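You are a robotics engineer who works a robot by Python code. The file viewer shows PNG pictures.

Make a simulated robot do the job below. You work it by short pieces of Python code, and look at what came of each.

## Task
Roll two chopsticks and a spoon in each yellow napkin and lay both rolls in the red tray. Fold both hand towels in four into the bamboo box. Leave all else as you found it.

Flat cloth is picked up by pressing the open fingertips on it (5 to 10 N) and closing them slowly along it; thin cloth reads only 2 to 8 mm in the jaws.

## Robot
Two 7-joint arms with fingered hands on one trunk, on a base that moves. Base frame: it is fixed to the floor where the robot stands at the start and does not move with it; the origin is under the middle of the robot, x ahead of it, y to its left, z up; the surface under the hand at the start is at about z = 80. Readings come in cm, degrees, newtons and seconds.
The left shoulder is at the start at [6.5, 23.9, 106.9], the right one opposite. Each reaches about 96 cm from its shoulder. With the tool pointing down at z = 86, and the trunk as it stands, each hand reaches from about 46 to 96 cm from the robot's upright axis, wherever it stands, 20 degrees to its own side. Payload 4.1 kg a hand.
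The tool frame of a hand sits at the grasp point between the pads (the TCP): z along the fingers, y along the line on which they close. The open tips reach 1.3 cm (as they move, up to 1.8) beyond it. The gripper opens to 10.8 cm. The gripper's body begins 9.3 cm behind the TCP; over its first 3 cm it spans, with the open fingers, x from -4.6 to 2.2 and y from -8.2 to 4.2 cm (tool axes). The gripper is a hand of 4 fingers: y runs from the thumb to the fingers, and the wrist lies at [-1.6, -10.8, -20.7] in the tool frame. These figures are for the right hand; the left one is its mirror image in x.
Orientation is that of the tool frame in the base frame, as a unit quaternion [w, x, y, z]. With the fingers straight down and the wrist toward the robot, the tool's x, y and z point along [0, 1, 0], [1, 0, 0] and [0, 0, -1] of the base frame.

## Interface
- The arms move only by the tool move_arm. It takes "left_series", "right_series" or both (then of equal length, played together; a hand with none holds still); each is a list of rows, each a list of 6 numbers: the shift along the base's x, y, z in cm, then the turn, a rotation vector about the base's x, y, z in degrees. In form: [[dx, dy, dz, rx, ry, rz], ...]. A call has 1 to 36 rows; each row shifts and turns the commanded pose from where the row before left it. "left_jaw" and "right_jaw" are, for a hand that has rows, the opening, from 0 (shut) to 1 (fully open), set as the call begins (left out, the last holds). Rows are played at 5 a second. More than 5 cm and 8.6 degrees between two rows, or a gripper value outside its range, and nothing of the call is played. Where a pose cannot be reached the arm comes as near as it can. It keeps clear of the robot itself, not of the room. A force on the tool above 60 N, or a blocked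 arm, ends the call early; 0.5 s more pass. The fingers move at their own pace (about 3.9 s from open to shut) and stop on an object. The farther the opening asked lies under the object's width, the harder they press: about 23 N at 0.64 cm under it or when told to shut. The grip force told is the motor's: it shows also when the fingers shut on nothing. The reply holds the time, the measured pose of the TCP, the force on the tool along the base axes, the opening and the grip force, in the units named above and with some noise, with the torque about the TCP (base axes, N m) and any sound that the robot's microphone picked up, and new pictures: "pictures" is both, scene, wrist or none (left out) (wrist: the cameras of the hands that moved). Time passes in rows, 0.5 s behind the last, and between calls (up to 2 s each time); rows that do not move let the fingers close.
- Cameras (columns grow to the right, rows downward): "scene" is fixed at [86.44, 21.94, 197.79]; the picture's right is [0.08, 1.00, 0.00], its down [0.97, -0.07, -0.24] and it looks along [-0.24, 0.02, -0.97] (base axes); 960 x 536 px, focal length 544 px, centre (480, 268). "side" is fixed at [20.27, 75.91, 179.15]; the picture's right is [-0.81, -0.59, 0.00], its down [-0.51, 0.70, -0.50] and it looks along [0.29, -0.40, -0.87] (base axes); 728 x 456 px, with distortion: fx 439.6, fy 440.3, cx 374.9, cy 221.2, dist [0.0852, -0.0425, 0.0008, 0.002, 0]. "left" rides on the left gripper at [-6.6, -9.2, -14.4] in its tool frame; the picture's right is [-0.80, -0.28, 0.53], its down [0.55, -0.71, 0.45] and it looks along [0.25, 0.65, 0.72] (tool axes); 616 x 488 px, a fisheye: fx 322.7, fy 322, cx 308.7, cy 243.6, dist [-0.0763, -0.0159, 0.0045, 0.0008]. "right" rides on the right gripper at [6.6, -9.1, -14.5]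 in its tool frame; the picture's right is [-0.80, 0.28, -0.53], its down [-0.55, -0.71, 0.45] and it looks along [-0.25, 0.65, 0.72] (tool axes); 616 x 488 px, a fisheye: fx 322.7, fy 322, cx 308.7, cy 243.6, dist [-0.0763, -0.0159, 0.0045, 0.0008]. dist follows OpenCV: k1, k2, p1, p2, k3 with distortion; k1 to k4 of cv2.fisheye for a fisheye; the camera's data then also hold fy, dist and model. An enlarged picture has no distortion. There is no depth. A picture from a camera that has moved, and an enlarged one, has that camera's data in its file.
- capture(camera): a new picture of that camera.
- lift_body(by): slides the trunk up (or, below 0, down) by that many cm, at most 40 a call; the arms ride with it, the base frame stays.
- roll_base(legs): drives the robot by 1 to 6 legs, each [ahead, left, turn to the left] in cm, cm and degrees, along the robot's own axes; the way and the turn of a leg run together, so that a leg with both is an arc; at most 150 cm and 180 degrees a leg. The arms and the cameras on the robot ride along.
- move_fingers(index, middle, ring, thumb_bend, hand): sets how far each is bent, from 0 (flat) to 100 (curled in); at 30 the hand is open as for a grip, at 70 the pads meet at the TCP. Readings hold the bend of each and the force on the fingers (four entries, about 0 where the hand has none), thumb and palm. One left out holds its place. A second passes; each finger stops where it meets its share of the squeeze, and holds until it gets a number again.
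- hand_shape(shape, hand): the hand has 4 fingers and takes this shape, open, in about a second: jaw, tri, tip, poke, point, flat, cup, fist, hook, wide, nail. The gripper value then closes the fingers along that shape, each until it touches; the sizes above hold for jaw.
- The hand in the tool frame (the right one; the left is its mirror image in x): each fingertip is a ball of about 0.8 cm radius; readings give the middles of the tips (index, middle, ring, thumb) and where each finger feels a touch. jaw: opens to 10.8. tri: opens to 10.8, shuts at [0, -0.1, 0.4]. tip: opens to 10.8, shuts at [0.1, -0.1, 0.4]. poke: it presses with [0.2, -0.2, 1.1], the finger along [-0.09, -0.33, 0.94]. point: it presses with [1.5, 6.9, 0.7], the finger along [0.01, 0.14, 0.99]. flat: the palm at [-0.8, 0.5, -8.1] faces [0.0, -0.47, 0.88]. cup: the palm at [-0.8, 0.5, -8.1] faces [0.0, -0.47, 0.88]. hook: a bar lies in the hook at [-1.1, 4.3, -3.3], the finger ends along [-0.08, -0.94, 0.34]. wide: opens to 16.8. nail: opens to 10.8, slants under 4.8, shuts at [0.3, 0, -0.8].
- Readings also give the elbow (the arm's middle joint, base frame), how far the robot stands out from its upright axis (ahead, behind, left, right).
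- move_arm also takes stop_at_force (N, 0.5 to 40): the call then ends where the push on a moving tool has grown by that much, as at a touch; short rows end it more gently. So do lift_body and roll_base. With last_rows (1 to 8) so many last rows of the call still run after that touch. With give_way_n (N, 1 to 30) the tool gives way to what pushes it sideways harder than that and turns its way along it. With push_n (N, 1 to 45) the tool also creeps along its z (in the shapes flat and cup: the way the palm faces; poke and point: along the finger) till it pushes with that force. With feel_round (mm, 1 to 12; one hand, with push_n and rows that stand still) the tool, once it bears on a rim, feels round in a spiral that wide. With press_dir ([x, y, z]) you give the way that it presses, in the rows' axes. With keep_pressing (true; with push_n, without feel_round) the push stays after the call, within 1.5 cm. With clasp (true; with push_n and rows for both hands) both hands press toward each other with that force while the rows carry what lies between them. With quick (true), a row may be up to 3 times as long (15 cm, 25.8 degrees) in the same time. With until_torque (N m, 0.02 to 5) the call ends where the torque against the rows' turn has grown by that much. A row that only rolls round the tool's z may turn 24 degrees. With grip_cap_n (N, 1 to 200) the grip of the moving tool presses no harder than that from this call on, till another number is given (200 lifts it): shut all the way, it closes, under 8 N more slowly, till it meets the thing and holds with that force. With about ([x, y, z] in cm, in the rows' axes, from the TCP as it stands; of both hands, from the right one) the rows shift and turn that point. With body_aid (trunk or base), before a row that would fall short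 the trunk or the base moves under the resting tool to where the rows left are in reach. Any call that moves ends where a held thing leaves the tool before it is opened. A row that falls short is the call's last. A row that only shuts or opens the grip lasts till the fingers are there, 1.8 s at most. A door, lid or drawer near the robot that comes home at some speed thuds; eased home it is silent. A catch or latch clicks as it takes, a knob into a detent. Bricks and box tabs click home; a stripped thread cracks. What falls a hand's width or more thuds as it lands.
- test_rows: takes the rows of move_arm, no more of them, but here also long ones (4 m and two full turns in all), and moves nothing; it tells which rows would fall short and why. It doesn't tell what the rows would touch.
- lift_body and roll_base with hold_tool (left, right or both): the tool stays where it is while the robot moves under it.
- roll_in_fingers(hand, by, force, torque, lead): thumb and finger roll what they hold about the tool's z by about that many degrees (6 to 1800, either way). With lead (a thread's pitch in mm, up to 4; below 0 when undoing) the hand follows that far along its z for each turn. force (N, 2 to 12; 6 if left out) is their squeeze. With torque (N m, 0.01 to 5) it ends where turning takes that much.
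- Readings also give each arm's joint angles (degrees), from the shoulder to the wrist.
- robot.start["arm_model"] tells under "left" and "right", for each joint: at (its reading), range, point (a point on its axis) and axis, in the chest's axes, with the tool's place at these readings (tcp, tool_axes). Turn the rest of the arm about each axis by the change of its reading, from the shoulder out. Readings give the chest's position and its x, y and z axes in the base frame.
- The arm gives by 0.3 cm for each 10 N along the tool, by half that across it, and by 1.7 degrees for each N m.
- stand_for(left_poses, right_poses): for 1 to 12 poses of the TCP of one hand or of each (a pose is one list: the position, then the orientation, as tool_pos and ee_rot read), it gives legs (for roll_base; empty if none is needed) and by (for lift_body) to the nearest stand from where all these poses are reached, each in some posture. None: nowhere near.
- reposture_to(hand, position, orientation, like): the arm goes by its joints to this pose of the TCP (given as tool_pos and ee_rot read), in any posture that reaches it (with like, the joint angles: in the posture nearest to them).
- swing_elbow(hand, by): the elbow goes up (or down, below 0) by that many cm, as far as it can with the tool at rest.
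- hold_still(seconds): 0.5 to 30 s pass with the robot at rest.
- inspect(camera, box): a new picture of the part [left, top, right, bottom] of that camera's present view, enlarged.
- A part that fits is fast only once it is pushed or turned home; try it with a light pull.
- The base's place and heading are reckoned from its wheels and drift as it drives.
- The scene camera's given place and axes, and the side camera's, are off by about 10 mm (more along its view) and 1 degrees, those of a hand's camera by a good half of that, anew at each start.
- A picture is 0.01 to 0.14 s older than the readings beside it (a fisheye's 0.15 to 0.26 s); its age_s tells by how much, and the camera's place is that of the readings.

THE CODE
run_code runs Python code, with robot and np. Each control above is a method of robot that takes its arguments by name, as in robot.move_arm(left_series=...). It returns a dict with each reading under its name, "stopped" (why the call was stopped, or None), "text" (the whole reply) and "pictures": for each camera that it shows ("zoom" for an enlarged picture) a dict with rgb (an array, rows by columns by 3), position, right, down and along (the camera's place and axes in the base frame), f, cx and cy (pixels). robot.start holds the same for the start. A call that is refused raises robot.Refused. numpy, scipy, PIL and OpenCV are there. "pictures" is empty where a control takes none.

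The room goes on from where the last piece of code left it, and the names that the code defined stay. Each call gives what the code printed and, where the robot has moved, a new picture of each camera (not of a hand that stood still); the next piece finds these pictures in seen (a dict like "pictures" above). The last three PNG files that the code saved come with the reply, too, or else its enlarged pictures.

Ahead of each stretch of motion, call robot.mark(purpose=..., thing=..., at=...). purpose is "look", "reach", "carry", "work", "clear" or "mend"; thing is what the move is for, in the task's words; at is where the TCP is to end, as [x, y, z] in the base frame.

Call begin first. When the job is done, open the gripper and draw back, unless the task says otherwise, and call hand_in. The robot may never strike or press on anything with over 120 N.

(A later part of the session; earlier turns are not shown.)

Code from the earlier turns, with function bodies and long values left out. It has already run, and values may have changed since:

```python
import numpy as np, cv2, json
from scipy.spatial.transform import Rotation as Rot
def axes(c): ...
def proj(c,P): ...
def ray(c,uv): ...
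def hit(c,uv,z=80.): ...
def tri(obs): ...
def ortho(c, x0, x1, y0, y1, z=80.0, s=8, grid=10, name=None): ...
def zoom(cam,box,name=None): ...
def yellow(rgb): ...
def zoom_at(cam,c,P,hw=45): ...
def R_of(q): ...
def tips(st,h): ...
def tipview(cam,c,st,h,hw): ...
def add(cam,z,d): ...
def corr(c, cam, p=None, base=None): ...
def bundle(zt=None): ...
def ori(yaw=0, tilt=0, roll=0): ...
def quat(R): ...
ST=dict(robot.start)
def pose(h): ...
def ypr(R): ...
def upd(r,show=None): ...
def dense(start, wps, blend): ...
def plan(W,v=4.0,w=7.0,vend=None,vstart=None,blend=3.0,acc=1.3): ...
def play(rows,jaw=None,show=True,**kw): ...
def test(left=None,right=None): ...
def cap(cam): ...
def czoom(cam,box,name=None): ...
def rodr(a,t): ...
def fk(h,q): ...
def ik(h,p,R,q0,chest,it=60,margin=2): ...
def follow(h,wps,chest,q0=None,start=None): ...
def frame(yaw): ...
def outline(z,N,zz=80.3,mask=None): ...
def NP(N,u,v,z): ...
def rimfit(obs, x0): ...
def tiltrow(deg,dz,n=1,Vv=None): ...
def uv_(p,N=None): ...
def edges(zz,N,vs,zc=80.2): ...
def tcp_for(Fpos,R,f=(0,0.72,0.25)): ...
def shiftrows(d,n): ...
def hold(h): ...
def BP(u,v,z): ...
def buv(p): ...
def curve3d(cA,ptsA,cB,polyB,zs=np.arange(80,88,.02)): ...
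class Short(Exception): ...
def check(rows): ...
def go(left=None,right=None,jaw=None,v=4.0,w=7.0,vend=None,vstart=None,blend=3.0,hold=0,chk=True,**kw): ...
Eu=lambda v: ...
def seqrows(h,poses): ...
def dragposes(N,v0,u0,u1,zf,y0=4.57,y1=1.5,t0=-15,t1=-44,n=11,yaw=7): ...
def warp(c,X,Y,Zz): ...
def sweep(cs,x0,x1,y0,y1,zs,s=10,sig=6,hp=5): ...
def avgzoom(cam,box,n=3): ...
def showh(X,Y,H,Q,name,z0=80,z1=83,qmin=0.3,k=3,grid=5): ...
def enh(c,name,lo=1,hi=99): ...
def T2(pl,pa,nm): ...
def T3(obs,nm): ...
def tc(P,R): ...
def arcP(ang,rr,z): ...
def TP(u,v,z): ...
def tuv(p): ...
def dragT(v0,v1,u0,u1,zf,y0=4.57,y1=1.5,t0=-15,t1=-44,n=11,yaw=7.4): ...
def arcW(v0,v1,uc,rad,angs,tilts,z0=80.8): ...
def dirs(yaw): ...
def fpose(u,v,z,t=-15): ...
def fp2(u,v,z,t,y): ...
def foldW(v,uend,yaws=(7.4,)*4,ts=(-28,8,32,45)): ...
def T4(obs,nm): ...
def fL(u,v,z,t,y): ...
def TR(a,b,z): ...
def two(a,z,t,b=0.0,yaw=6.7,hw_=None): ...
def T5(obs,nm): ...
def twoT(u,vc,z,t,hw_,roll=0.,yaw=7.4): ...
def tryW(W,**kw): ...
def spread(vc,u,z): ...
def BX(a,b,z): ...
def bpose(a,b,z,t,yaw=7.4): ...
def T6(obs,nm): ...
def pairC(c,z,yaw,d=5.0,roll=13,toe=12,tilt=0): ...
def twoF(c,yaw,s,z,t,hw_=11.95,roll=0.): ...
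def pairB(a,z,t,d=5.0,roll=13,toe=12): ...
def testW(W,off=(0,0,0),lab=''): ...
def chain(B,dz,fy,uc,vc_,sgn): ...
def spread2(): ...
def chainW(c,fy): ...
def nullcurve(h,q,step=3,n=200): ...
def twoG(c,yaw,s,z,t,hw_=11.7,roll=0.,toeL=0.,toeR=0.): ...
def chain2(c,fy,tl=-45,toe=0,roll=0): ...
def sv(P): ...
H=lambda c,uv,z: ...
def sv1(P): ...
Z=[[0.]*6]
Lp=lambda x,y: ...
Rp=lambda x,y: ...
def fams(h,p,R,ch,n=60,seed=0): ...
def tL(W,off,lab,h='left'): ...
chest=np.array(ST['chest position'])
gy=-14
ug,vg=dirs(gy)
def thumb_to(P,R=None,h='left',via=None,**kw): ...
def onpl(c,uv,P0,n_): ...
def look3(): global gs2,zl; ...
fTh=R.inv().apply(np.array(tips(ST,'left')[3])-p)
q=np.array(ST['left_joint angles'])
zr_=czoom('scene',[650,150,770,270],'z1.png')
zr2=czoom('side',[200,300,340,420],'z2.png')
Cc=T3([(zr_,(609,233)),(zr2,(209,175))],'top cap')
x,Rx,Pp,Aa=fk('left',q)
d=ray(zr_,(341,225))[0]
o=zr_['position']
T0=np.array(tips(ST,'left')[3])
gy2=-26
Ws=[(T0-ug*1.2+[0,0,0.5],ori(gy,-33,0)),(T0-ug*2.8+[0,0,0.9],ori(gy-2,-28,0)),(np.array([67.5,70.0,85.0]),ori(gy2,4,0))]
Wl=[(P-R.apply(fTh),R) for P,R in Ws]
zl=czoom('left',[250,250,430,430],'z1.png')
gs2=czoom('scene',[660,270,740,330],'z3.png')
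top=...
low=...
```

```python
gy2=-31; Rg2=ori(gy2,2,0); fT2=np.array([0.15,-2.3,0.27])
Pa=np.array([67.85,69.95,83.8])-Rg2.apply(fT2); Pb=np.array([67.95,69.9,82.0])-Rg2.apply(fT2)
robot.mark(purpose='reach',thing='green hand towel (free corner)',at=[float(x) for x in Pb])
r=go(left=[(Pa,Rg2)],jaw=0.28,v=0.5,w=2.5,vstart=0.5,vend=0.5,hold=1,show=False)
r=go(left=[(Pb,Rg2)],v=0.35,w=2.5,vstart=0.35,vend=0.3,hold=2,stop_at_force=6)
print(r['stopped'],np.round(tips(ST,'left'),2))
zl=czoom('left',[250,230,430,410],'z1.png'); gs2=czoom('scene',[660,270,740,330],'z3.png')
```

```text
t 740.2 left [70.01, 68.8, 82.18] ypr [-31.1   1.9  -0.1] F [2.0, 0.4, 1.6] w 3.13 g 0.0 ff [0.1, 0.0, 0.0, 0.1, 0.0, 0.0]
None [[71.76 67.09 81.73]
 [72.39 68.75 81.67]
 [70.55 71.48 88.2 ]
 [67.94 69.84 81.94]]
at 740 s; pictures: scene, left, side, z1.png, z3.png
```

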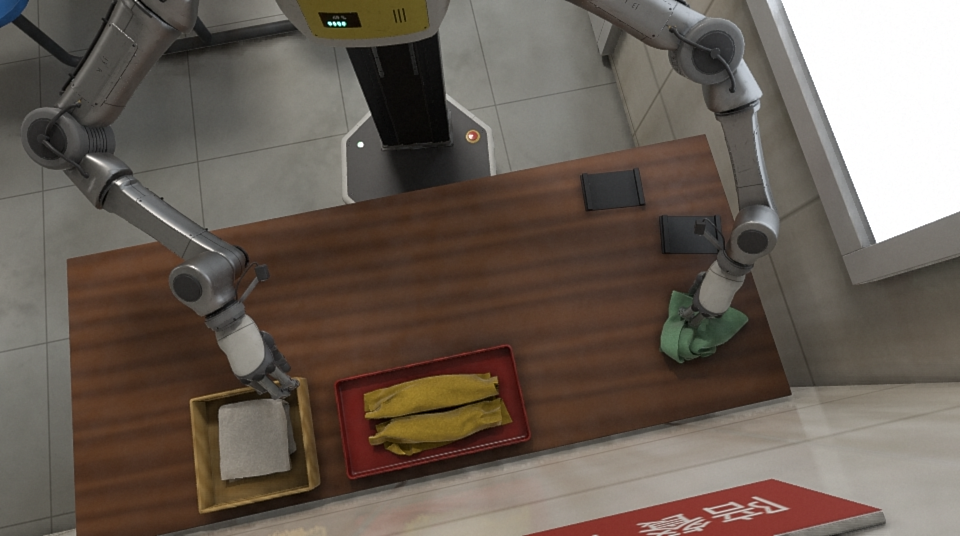

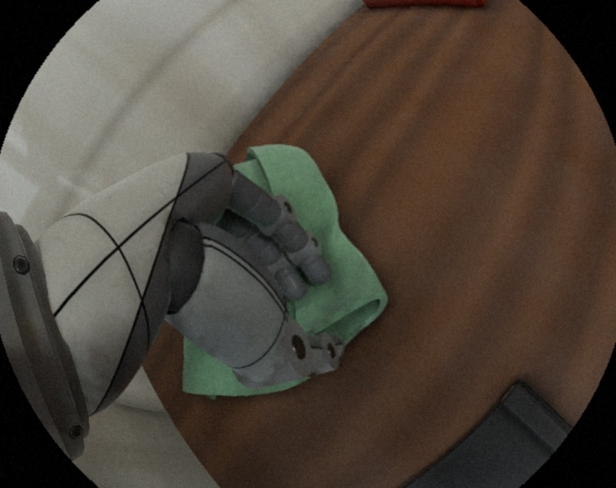

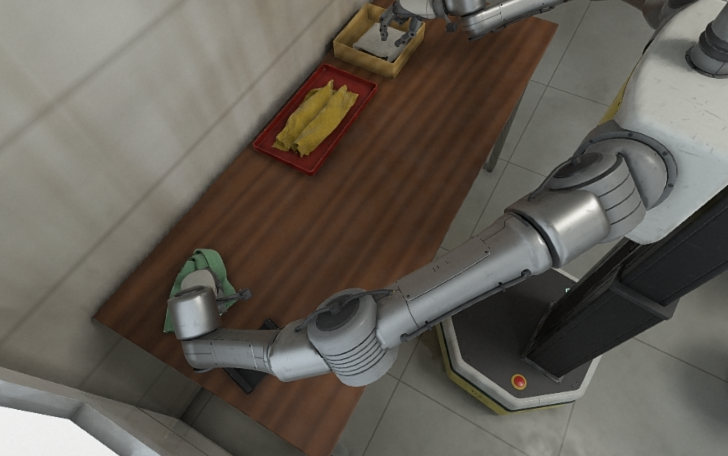

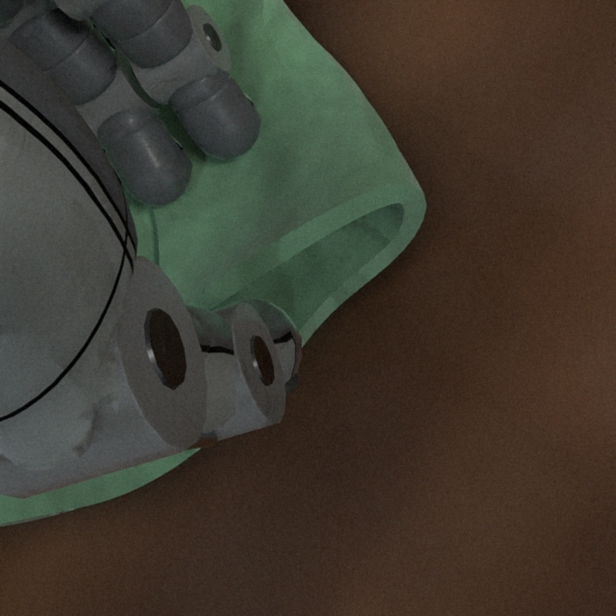

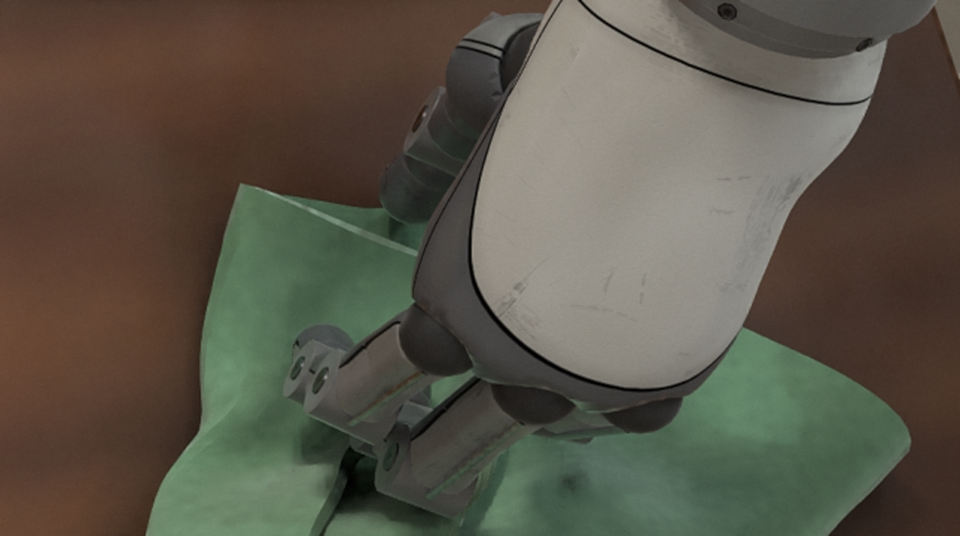

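```python
top=curve3d(gs2,[(241,184),(280,200),(320,217),(360,236),(400,252),(415,257)],zl,[(170,310),(215,287),(280,242),(340,205),(390,188),(415,190),(426,210)])
print(top.round(2))
low=curve3d(gs2,[(290,196),(330,203),(375,209)],zl,[(426,215),(400,255),(345,300),(300,345),(250,410),(190,457)]); print(low.round(2))
for uv in [(160,265),(156,230),(152,208)]:
    print(uv,[H(zl,uv,z).round(1).tolist() for z in (81.2,81.7,82.2)])
```

```text
[[67.05 65.76 81.36  8.14]
 [67.68 66.27 82.32  0.39]
 [68.17 67.15 82.36  0.44]
 [68.68 68.12 82.16  0.46]
 [69.12 69.08 82.    0.27]
 [69.27 69.44 81.96  0.52]]
[[67.35 67.12 80.78  0.34]
 [67.6  68.08 80.76  0.73]
 [67.81 69.2  80.64  0.41]]
(160, 265) [[71.2, 70.1, 81.2], [70.8, 70.0, 81.7], [70.4, 69.9, 82.2]]
(156, 230) [[71.8, 69.7, 81.2], [71.4, 69.6, 81.7], [71.0, 69.5, 82.2]]
(152, 208) [[72.2, 69.4, 81.2], [71.8, 69.3, 81.7], [71.5, 69.2, 82.2]]
at 740 s; pictures: none, as the robot has not moved
```

```python
robot.mark(purpose='work',thing='green hand towel (pinch the corner)',at=[float(x) for x in pose('left')[0]])
T0=np.array(tips(ST,'left')[3])
r=thumb_to(T0+[0,0,-0.03],R=ori(gy2,5,0),v=0.3,w=1.5,vstart=0.3,vend=0.3,hold=1)
print(np.round(tips(ST,'left'),2))
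r=play({'left':Z*8},jaw=0.0,grip_cap_n=14)
print(np.round(tips(ST,'left'),2))
zl=czoom('left',[250,230,430,410],'z1.png'); gs2=czoom('scene',[660,270,740,330],'z3.png')
```

```text
t 741.5 left [69.97, 68.86, 82.15] ypr [-31.    5.3   0.1] F [2.4, 0.8, 1.8] w 3.07 g 0.0 ff [0.0, 0.1, 0.0, 0.1, 0.0, 0.0]
[[71.56 67.09 81.44]
 [72.41 68.74 81.56]
 [70.79 71.34 88.22]
 [67.89 69.9  82.04]]
t 745.4 left [69.98, 68.84, 82.07] ypr [-31.    5.4   0.2] F [1.7, 0.5, 0.2] w 0.0 g 13.9 ff [0.1, 0.0, 0.0, 0.1, 0.0, 0.0]
[[69.66 67.97 81.66]
 [70.43 69.82 81.63]
 [71.27 71.07 89.24]
 [68.87 69.34 81.77]]
at 745 s; pictures: scene, left, side, z1.png, z3.png
```

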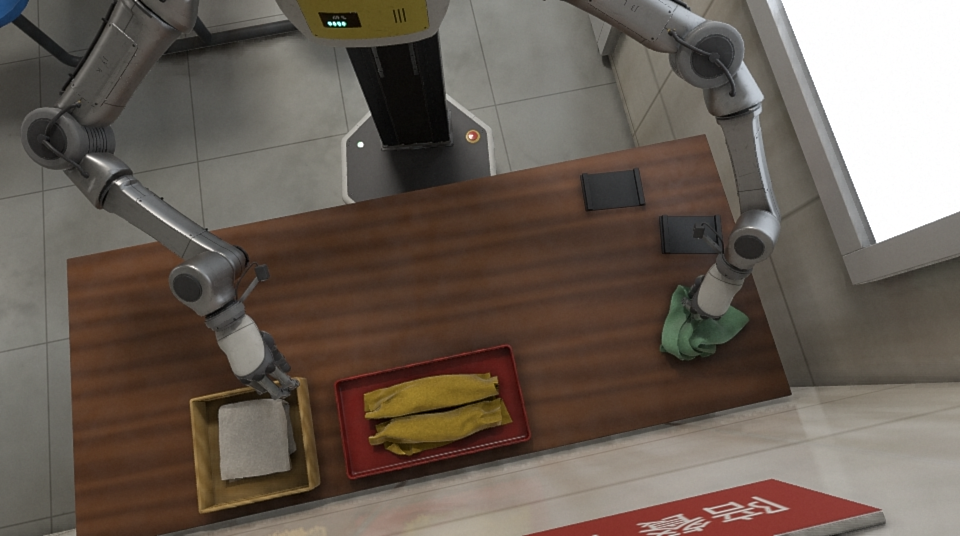

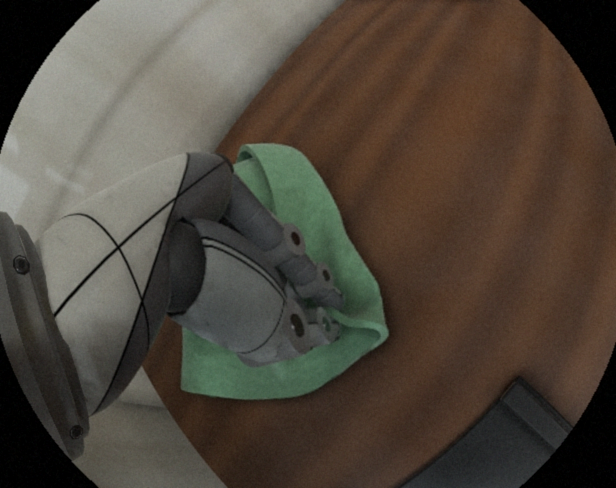

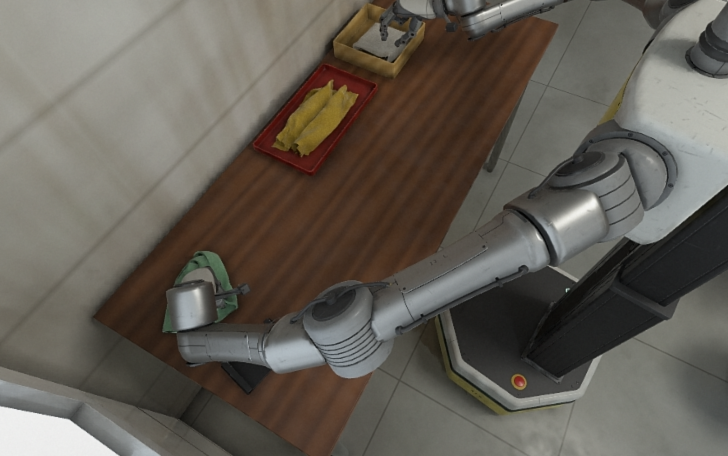

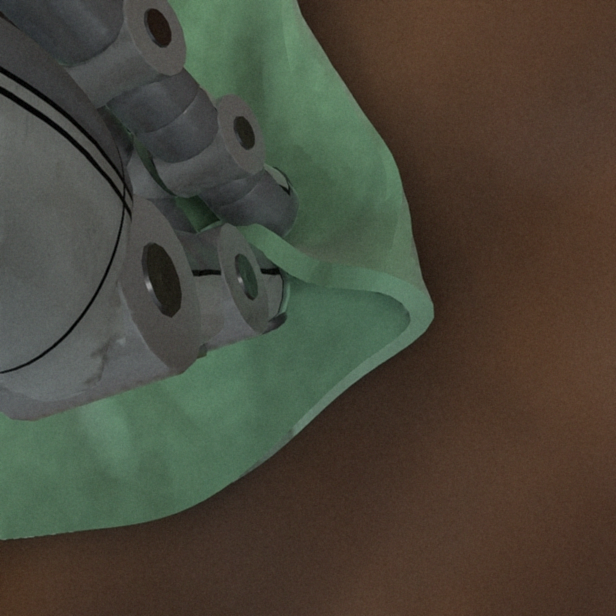

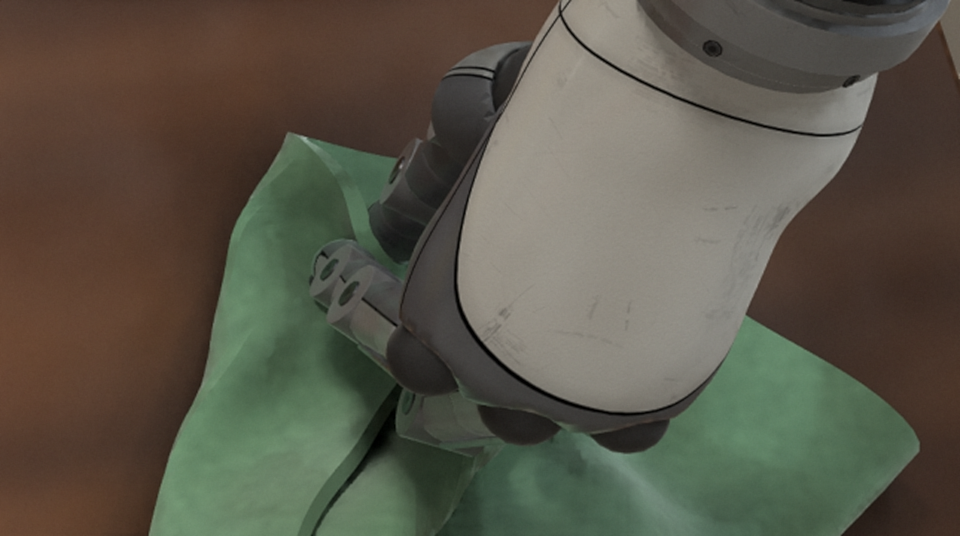

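```python
p,R=pose('left')
Wl=[(p+[0.3,0,4],ori(gy2,0,0)),(p+[1.5,-1.5,14],ori(-25,-15,0))]
robot.mark(purpose='carry',thing='green hand towel',at=[66.,30.,124.])
r=go(left=Wl,v=1.8,w=4,vstart=0.6,vend=1.0)
zl=czoom('left',[250,230,430,410],'z1.png')
```

```text
t 748.4 left [71.45, 67.28, 96.03] ypr [-25.2 -15.2   0.1] F [0.3, -1.9, 0.9] w 0.0 g 14.1 ff [0.0, 0.0, 0.1, 0.1, 0.0, 0.0]
at 748 s; pictures: scene, left, side, z1.png
```

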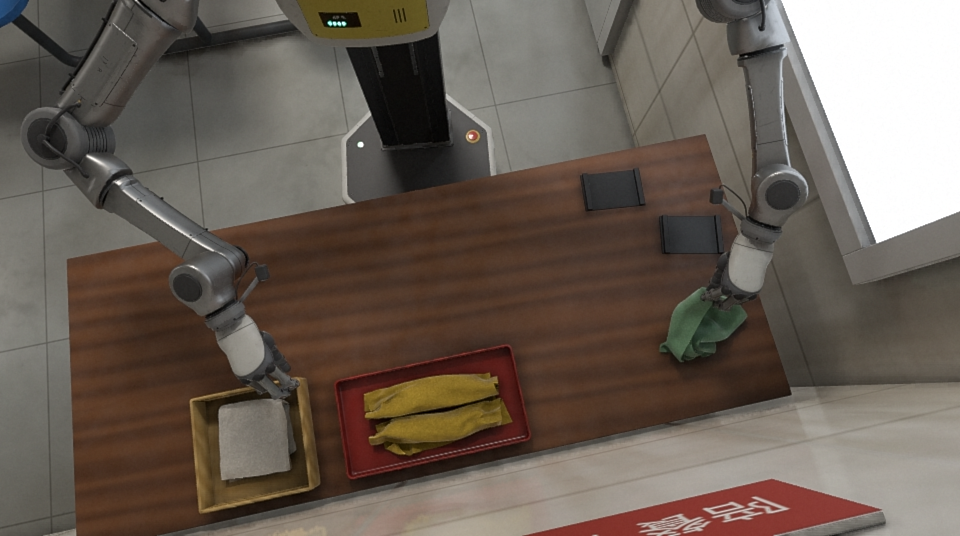

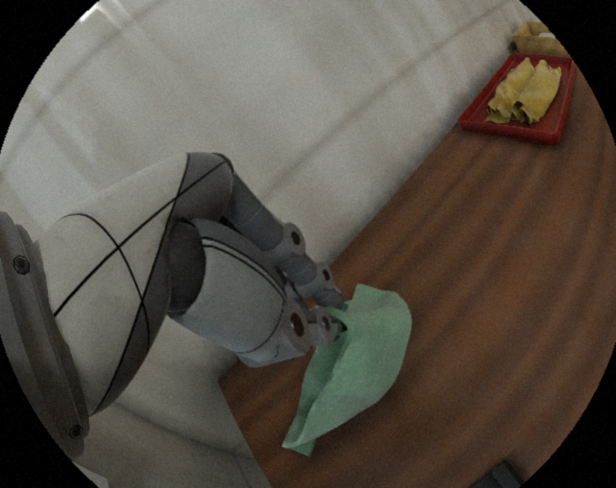

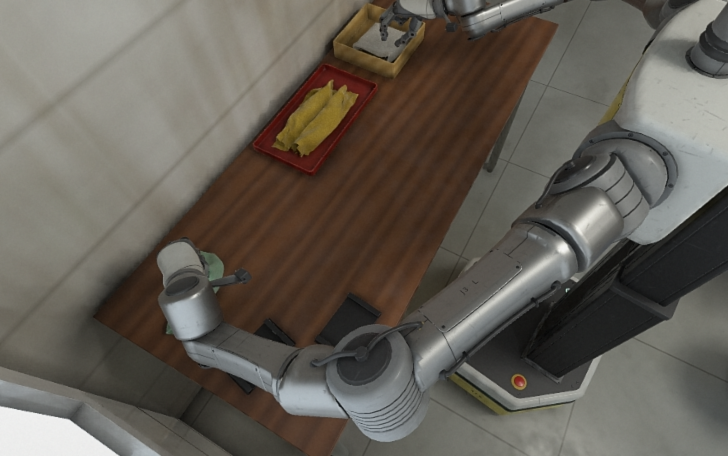

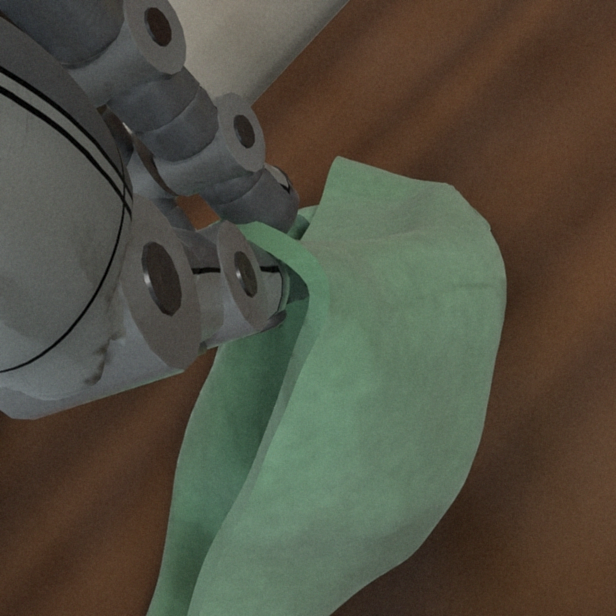

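```python
Wl=[(np.array([71.5,63,116.]),ori(-12,-38,0)),(np.array([69,48,123.5]),ori(0,-48,0)),(np.array([66,22,124.]),ori(10,-50,0))]
Wr=[(np.array([74,-13,98.]),ori(0,-18,22)),(np.array([66,-9,100.]),ori(-20,-9,42)),(np.array([58,-3,101.]),ori(-42,0,65))]
ok=testW(list(zip(Wl,Wr)),lab='hang')
if ok:
    r=go(left=Wl,right=Wr,v=3.0,w=6,vstart=1.0,vend=0.6,blend=6,hold=3)
    print(ST['left_joint angles'],ST['left_elbow'],ST['right_joint angles'],ST['right_elbow'])
```

```text
hang OK
t 754.9 left [66.03, 22.0, 124.01] ypr [ 10.  -50.   -0.2] F [-0.6, -4.0, 3.6] w 0.0 g 13.9 ff [0.0, 0.1, 0.1, 0.0, 0.0, 0.0]
t 754.9 right [57.99, -3.09, 100.95] ypr [-42.    0.3  64.8] F [-0.8, -2.1, 1.1] w 2.32 g 0.1 ff [0.1, 0.1, 0.0, 0.0, 0.0, 0.1]
[53.1, 34.5, -50.3, 137.8, -22.2, -114.9, 68.9] [46.7, 45.4, 109.6] [1.5, 28.1, -44.8, 136.2, -31.8, -62.2, 119.2] [17.1, -33.0, 91.1]
at 755 s; pictures: scene, right, left, side
```

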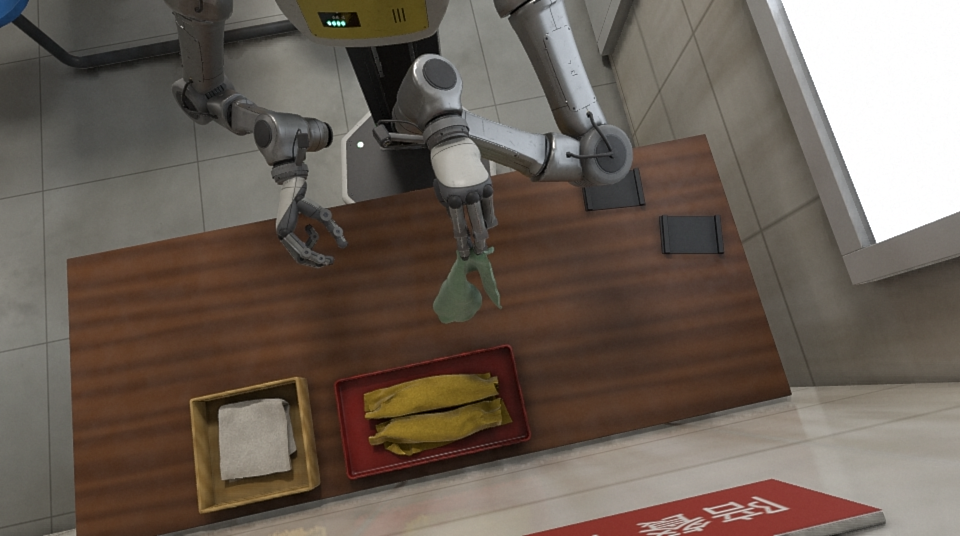

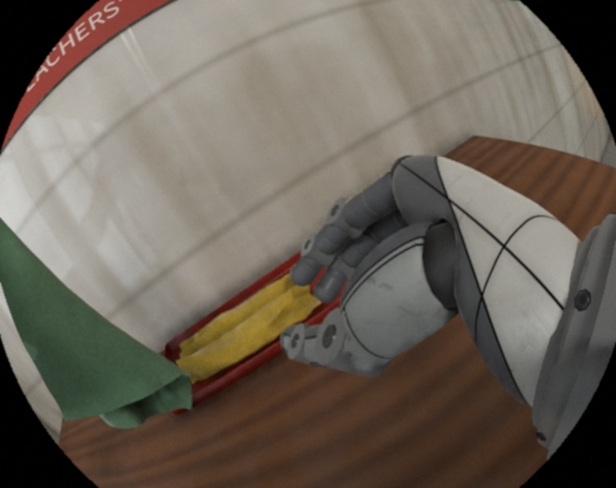

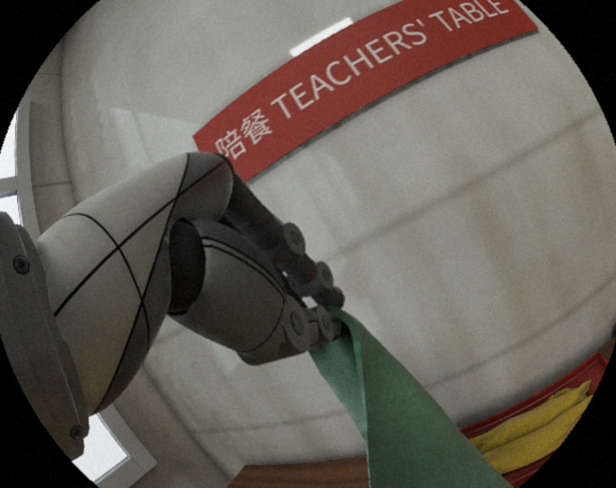

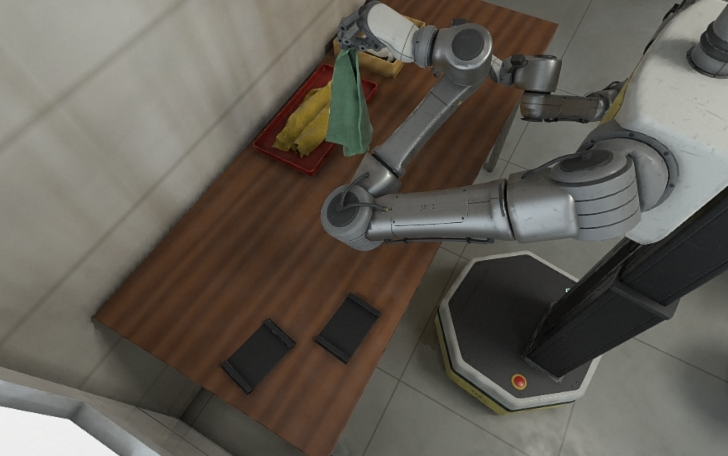

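```python
gs=czoom('scene',[405,235,530,335],'z1.png'); gd=czoom('side',[290,35,415,170],'z2.png')
gr=czoom('right',[0,250,220,470],'z3.png')
```

```text
at 758 s; pictures: z1.png, z2.png, z3.png
```

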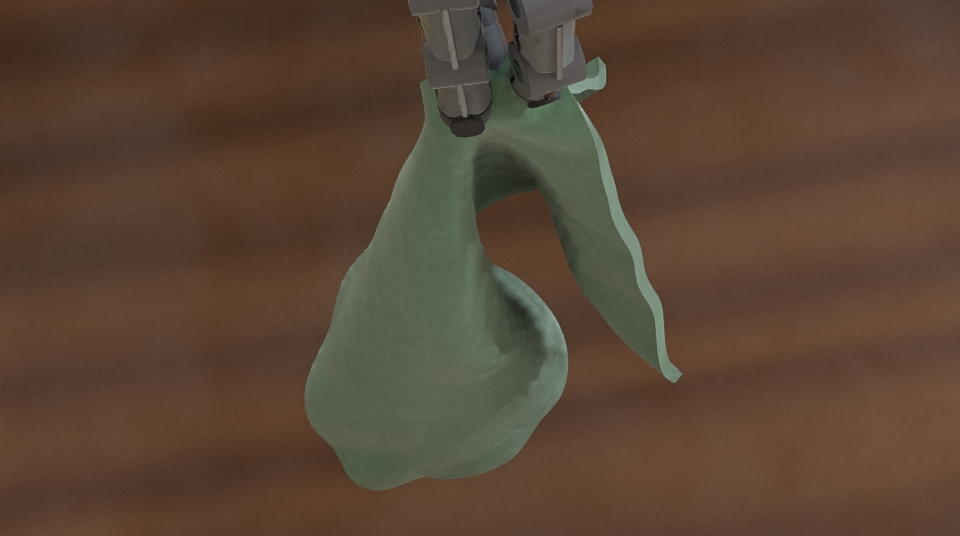

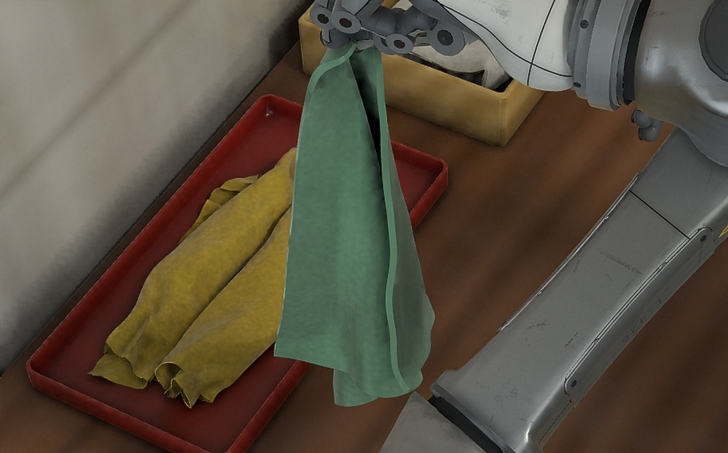

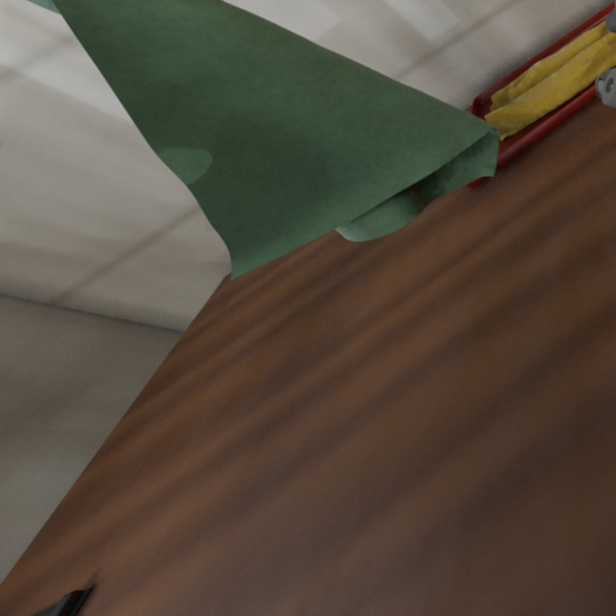

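```python
F=T3([(gs,(602,62)),(gd,(407,392)),(gr,(233,278))],'F')
G=T3([(gs,(678,378)),(gd,(276,354))],'G')
print(hold('left').round(1),np.linalg.norm(F-hold('left')),np.linalg.norm(G-hold('left')))
zz=np.arange(86,125,.05)
print(curve3d(gd,[(403,380),(396,355),(392,320),(392,280),(390,230),(385,180),(382,120)],gr,[(233,278),(228,245),(190,190),(150,145),(100,75),(55,0),(0,-100)],zz).round(2))
print(curve3d(gr,[(245,273),(270,262),(300,248),(335,232),(380,205),(430,172),(495,130)],gd,[(407,392),(420,385),(422,368),(430,345),(434,315),(425,285),(415,240)],zz).round(2))
print(curve3d(gr,[(245,273),(270,262),(300,248),(335,232),(380,205),(430,172),(495,130)],gs,[(602,62),(570,68),(520,90),(470,130),(400,200),(345,275),(310,370),(308,410)],zz).round(2))
gl=czoom('left',[270,270,540,488],'z1.png'); cr=cap('right')
gs3=czoom('scene',[455,230,515,270],'z2.png'); gd3=czoom('side',[335,110,395,165],'z3.png')
```

```text
F [ 59.31  26.21 100.73] [0.19, 0.18, 0.13]
G [70.01 27.63 98.17] [0.23, 0.23]
[ 66.1  22.  123.4] 24.08758000232551 26.202950443218402
[[ 59.73  26.16 101.35   0.8 ]
 [ 60.55  25.75 102.9    0.85]
 [ 61.25  25.13 105.25   0.96]
 [ 61.75  24.32 107.9    0.74]
 [ 62.44  23.43 111.1    1.02]
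 [ 63.28  22.65 114.1    0.83]
 [ 64.19  21.54 117.4    1.3 ]]
[[ 59.09  25.12 100.85   0.26]
 [ 59.52  24.38 100.25   0.73]
 [ 60.19  23.54  99.45   0.21]
 [ 60.91  22.23  98.5    0.61]
 [ 62.09  19.99  97.55   0.23]
 [ 63.87  17.13  96.4    0.38]
 [ 67.56  13.16  93.85   0.49]]
[[ 59.37  25.66 100.65   0.39]
 [ 59.52  24.38 100.25   0.61]
 [ 59.92  23.08  99.65   1.7 ]
 [ 60.58  21.73  98.75   0.77]
 [ 61.96  19.81  97.65   1.62]
 [ 64.07  17.34  96.25   0.59]
 [ 69.37  14.49  92.5    1.76]]
at 758 s; pictures: z1.png, z2.png, z3.png
```

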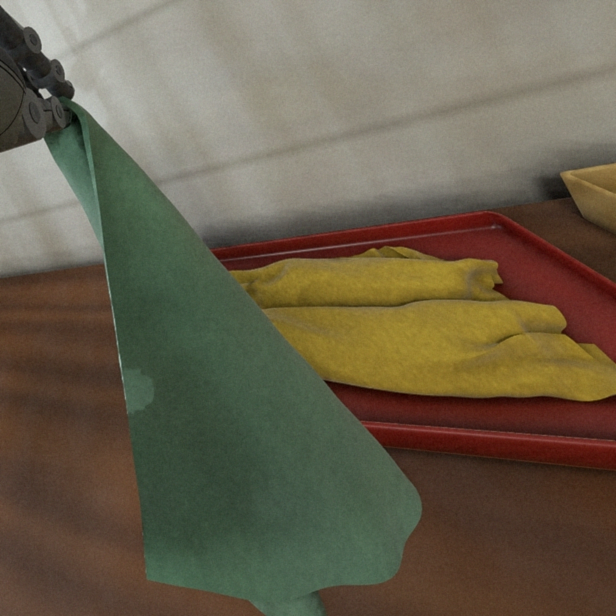

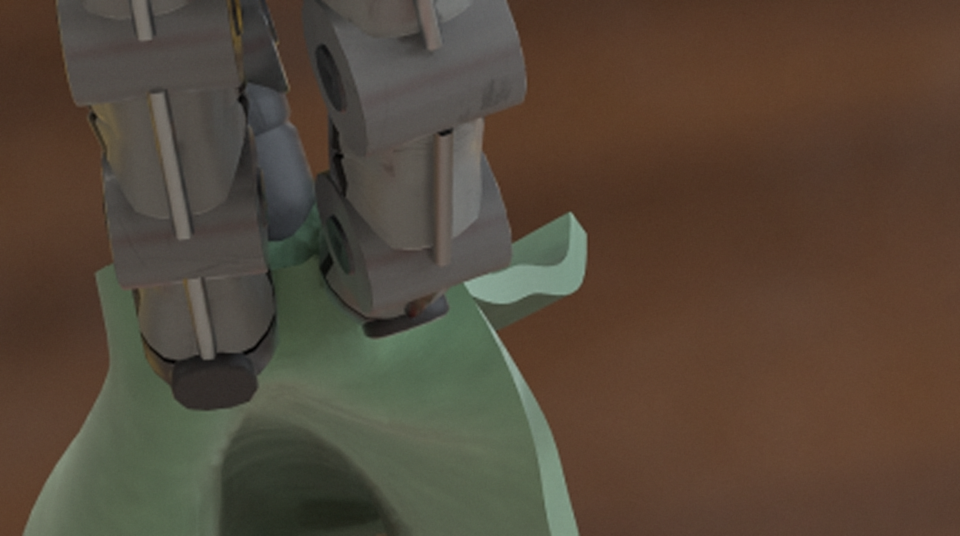

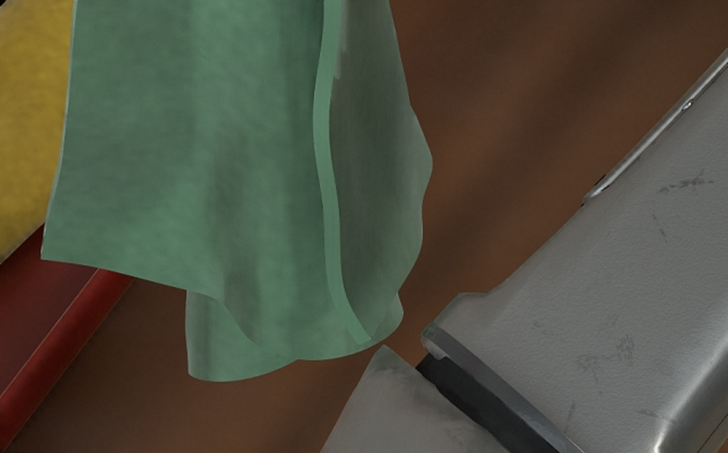

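```python
PL0=hold('left').copy(); RL0=pose('left')[1]
e1=np.array([1.95,-1.07,4.5]); e1/=np.linalg.norm(e1); e2=np.array([1.3,-3.9,-2.1]); e2-=e1*(e1@e2); e2/=np.linalg.norm(e2); nF=np.cross(e1,e2)
print(e1.round(2),e2.round(2),nF.round(2))
def okrows(h,W):
    t=robot.test_rows(**{h+'_series':seqrows(h,W)})['text']; return 'short' not in t
for x in (70,80):
  for y in (0,12,24,36):
    bl=[D for D in (20,30,40,50,60,70) if okrows('left',[(tc([x,y,124],Rot.from_euler('z',D,degrees=True)*RL0),Rot.from_euler('z',D,degrees=True)*RL0)])]
    Pq=np.array([x-7,y-2,101.])
    br=[a for a in (-70,-80,-90,-100,-110,-120) if okrows('right',[(Pq-ori(a,0,75).apply([0,0,7]),ori(a,0,75)),(Pq,ori(a,0,75))])]
    print(x,y,'left turn',bl,'right yaw',br)
```

```text
[ 0.39 -0.21  0.9 ] [ 0.33 -0.88 -0.35] [ 0.86  0.43 -0.27]
70 0 left turn [20] right yaw [-70, -80, -90, -100]
70 12 left turn [20, 30, 40] right yaw [-70, -80]
70 24 left turn [20, 30, 40, 50, 60, 70] right yaw [-70]
70 36 left turn [20, 30, 40, 50, 60, 70] right yaw []
80 0 left turn [20, 30] right yaw [-70, -80, -90, -100, -110]
80 12 left turn [20, 30, 40, 50] right yaw [-70, -80, -90]
80 24 left turn [20, 30, 40, 50, 60, 70] right yaw [-70]
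80 36 left turn [20, 30, 40, 50, 60, 70] right yaw []
at 758 s; pictures: scene, side
```

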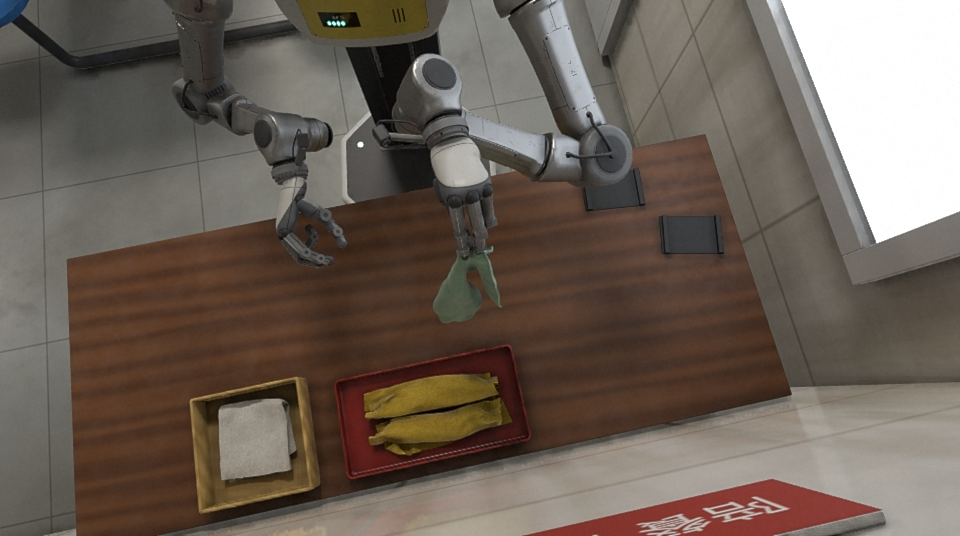

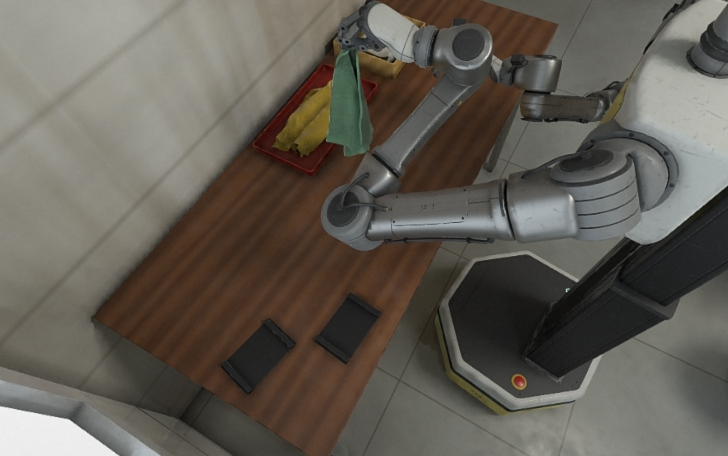

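```python
def Rz(a): return Rot.from_euler('z',a,degrees=True)
def planG(x,y,D,ry,z=123.5,roll=72):
    Rl=Rz(D)*RL0; PLn=np.array([x,y,z]); Lp_=(tc(PLn,Rl),Rl)
    Fq=PLn+Rz(D).apply(F-PL0+e1*2+e2*2); Rr=ori(ry,0,roll); d=Rz(D).apply(e2)
    return Lp_,(tc(Fq-d*8,Rr),Rr),(tc(Fq,Rr),Rr)
for x,y,D,ry in [(70,24,65,-72),(74,20,60,-78),(74,24,70,-72),(78,18,58,-82),(80,14,50,-88),(70,20,55,-75)]:
    Lq,Ra,Rb=planG(x,y,D,ry)
    testW([(Lq,Ra),(Lq,Rb)],lab=f'{x},{y},{D},{ry}')
    follow('left',[Lq],chest); q_=follow('right',[Ra,Rb],chest)
    print('   r wrist',(fk('right',q_)[2][5]+chest).round(0))
```

```text
70,24,65,-72 left: row 1 (row 1: the arm would meet the other arm; short by 1.5 cm and 21.0 | right: row 1 (row 1: the arm would meet the other arm; short by 8.5 cm and 11.0
   left [ 69.9354386   23.96457842 124.06087177] [ 75.  -50.   -0.2] err 0.0 [  56.  -11.  -11.   77.  -93. -113.   55.] elbow [ 45.  17. 106.]
   right [ 58.16927255  20.1153919  104.85421426] [-72.   0.  72.] err 0.0 [ 11. -20. -59.  92. -79. -88. 138.] elbow [22. -1. 92.]
   right [ 65.63761398  19.54486433 102.04380955] [-72.   0.  72.] err 0.0 [ 17. -19. -51.  83. -75. -82. 144.] elbow [26. -2. 92.]
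   r wrist [ 43.  23. 106.]
74,20,60,-78 OK
   left [ 73.93259709  19.97034011 124.06087177] [ 70.  -50.   -0.2] err 0.0 [  61.  -12.  -13.   68.  -86. -113.   62.] elbow [ 46.  16. 108.]
   right [ 61.86759023  17.16600231 104.85421426] [-78.   0.  72.] err 0.0 [ 15. -20. -53.  89. -79. -90. 140.] elbow [24. -1. 92.]
   right [ 69.25778761  15.94673693 102.04380955] [-78.   0.  72.] err 0.0 [ 22. -18. -45.  80. -74. -84. 145.] elbow [28. -2. 93.]
   r wrist [ 47.  22. 106.]
74,24,70,-72 left: row 1 (row 1: the arm would meet the other arm; short by 2.3 cm and 20.0 | right: row 1 (row 1: the arm would meet the other arm; short by 6.9 cm and 9.0
   left [ 73.93877147  23.95908632 124.06087177] [ 80.  -50.   -0.2] err 0.0 [  62.  -12.   -3.   63.  -94. -113.   64.] elbow [ 47.  16. 109.]
   right [ 62.50930836  19.1167243  104.85421426] [-72.   0.  72.] err 0.0 [ 16. -19. -54.  90. -75. -86. 138.] elbow [25. -2. 92.]
   right [ 69.99895525  19.19927661 102.04380955] [-72.   0.  72.] err 0.0 [ 23. -18. -47.  79. -71. -80. 145.] elbow [29. -2. 94.]
   r wrist [ 47.  23. 106.]
78,18,58,-82 left: row 1 (row 1: the arm would meet the other arm; short by 3.1 cm and 14.0 | right: row 1 (row 1: the arm would meet the robot's body; short by 5.0 cm and 10.0
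   left [ 77.93160303  17.97271051 124.06087177] [ 68.  -50.   -0.2] err 0.0 [  66.  -11.  -15.   57.  -78. -113.   69.] elbow [ 48.  16. 111.]
   right [ 65.7604104   15.60154402 104.85421426] [-82.   0.  72.] err 0.0 [ 20. -20. -48.  84. -77. -91. 142.] elbow [27. -1. 93.]
   right [ 73.10355412  14.12510721 102.04380955] [-82.   0.  72.] err 0.0 [ 27. -18. -41.  74. -73. -85. 148.] elbow [31. -2. 95.]
   r wrist [ 51.  22. 106.]
80,14,50,-88 left: row 1 (row 1: the arm would meet the other arm; short by 4.6 cm and 14.0 | right: row 1 (row 1: the arm would meet the robot's body; short by 5.7 cm and 14.0
   left [ 79.9284707   13.9824951  124.06087177] [ 60.  -50.   -0.2] err 0.0 [  68.   -9.  -24.   56.  -66. -113.   73.] elbow [ 49.  16. 113.]
   right [ 67.55979026  13.31582795 104.85421426] [-88.   0.  72.] err 0.0 [ 23. -20. -44.  81. -78. -94. 144.] elbow [28. -1. 94.]
   right [ 74.62599073  10.83179164 102.04380955] [-88.   0.  72.] err 0.0 [ 29. -17. -37.  72. -73. -88. 150.] elbow [32. -2. 95.]
   r wrist [ 54.  21. 106.]
70,20,55,-75 OK
   left [ 69.93026854  19.97632753 124.06087177] [ 65.  -50.   -0.2] err 0.0 [  55.  -11.  -19.   82.  -86. -113.   54.] elbow [ 45.  17. 105.]
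   right [ 57.73078535  18.19483663 104.85421426] [-75.   0.  72.] err 0.0 [  9. -19. -59.  94. -81. -90. 138.] elbow [21. -2. 91.]
   right [ 64.98659482  16.33611278 102.04380955] [-75.   0.  72.] err 0.0 [ 15. -17. -50.  87. -76. -83. 142.] elbow [25. -3. 92.]
   r wrist [ 42.  21. 106.]
at 758 s; pictures: scene, side
```

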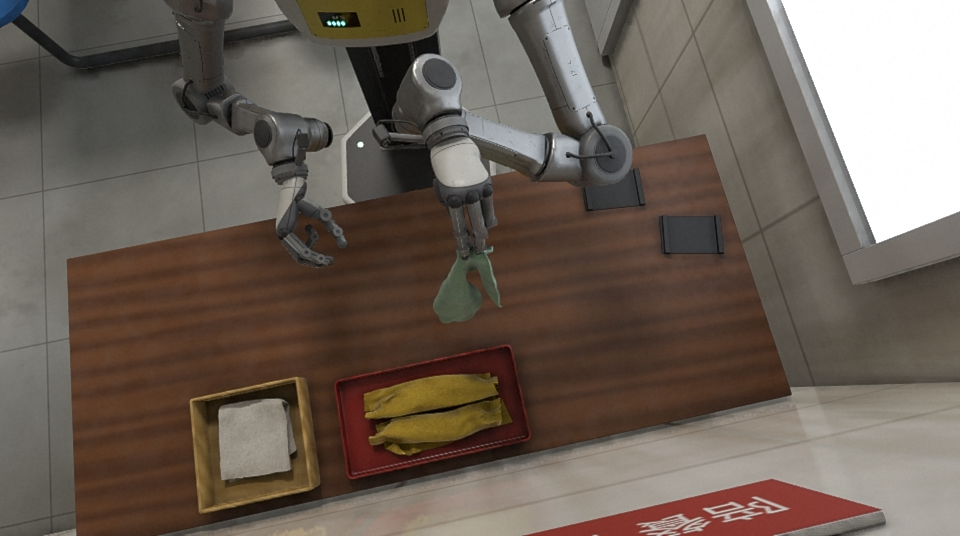

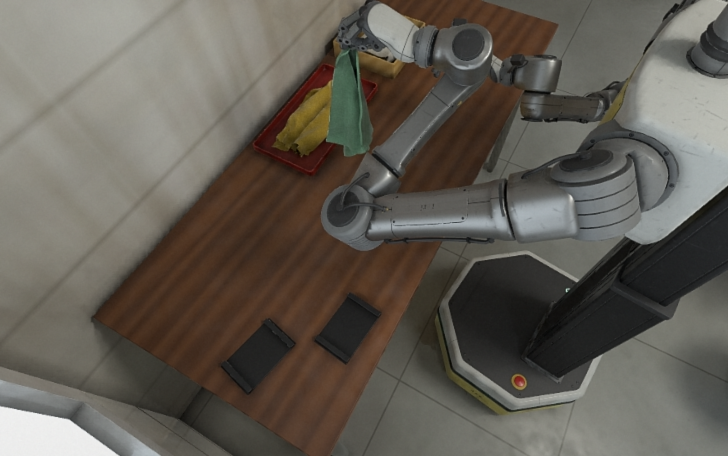

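```python
for x,y in [(66,20),(70,16),(72,24)]:
  for o in [(50,-15,30),(40,-25,30),(55,0,30),(35,-35,35)]:
    Rl=ori(*o); PLn=np.array([x,y,123.]); Lq=(tc(PLn,Rl),Rl)
    Fq=PLn+[-5,-3,-22]; Rr=ori(-76,0,72); d=np.array([.93,.1,-.35])
    Ra=(tc(Fq-d*9,Rr),Rr); Rb=(tc(Fq,Rr),Rr)
    ok=testW([(Lq,Ra),(Lq,Rb)],lab=f'{x},{y},{o}')
    q1=follow('left',[Lq],chest) if ok else None
```

```text
66,20,(50, -15, 30) left: row 1, 2 (row 1: the arm would meet the robot's body; short by 0.8 cm and 27.0 | right: row 1 (row 1: the arm would meet the other arm; short by 7.9 cm and 14.0
66,20,(40, -25, 30) left: row 1 (row 1: the arm would meet the other arm; short by 0.6 cm and 16.0 | right: row 1 (row 1: the arm would meet the other arm; short by 7.4 cm and 13.0
66,20,(55, 0, 30) left: row 1, 2 (row 1: the arm would meet the robot's body; short by 1.1 cm and 45.0 | right: row 1 (row 1: the arm would meet the other arm; short by 8.5 cm and 15.0
66,20,(35, -35, 35) OK
   left [ 66.20572483  19.9154853  123.52012937] [ 35. -35.  35.] err 0.0 [  54.  -15.  -17.   86.  -86. -113.   21.] elbow [ 44.  15. 105.]
70,16,(50, -15, 30) left: row 1, 2 (row 1: the arm would meet the robot's body; short by 3.0 cm and 28.0 | right: row 1 (row 1: the arm would meet the other arm; short by 4.4 cm and 10.0
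70,16,(40, -25, 30) left: row 1 (row 1: the arm would meet the other arm; short by 1.9 cm and 15.0 | right: row 1 (row 1: the arm would meet the other arm; short by 3.4 cm and 8.0
70,16,(55, 0, 30) left: row 1, 2 (row 1: the arm would meet the robot's body; short by 3.9 cm and 43.0 | right: row 1 (row 1: the arm would meet the other arm; short by 5.0 cm and 11.0
70,16,(35, -35, 35) left: row 1 (row 1: the arm would meet the other arm; short by 1.8 cm and 14.0 | right: row 1 (row 1: the arm would meet the other arm; short by 4.3 cm and 10.0
72,24,(50, -15, 30) left: row 1 (row 1: the arm would meet the other arm; short by 2.8 cm and 29.0 | right: row 1 (row 1: the arm would meet the other arm; short by 8.5 cm and 13.0
72,24,(40, -25, 30) left: row 1 (row 1: the arm would meet the other arm; short by 1.6 cm and 14.0 | right: row 1 (row 1: the arm would meet the robot's body; short by 7.5 cm and 11.0
72,24,(55, 0, 30) left: row 1 (row 1: the arm would meet the other arm; short by 3.4 cm and 40.0 | right: row 1 (row 1: the arm would meet the other arm; short by 10.3 cm and 16.0
72,24,(35, -35, 35) left: row 1 (row 1: the arm would meet the other arm; short by 1.4 cm and 12.0 | right: row 1 (row 1: the arm would meet the robot's body; short by 6.6 cm and 10.0
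at 758 s; pictures: scene, side
```

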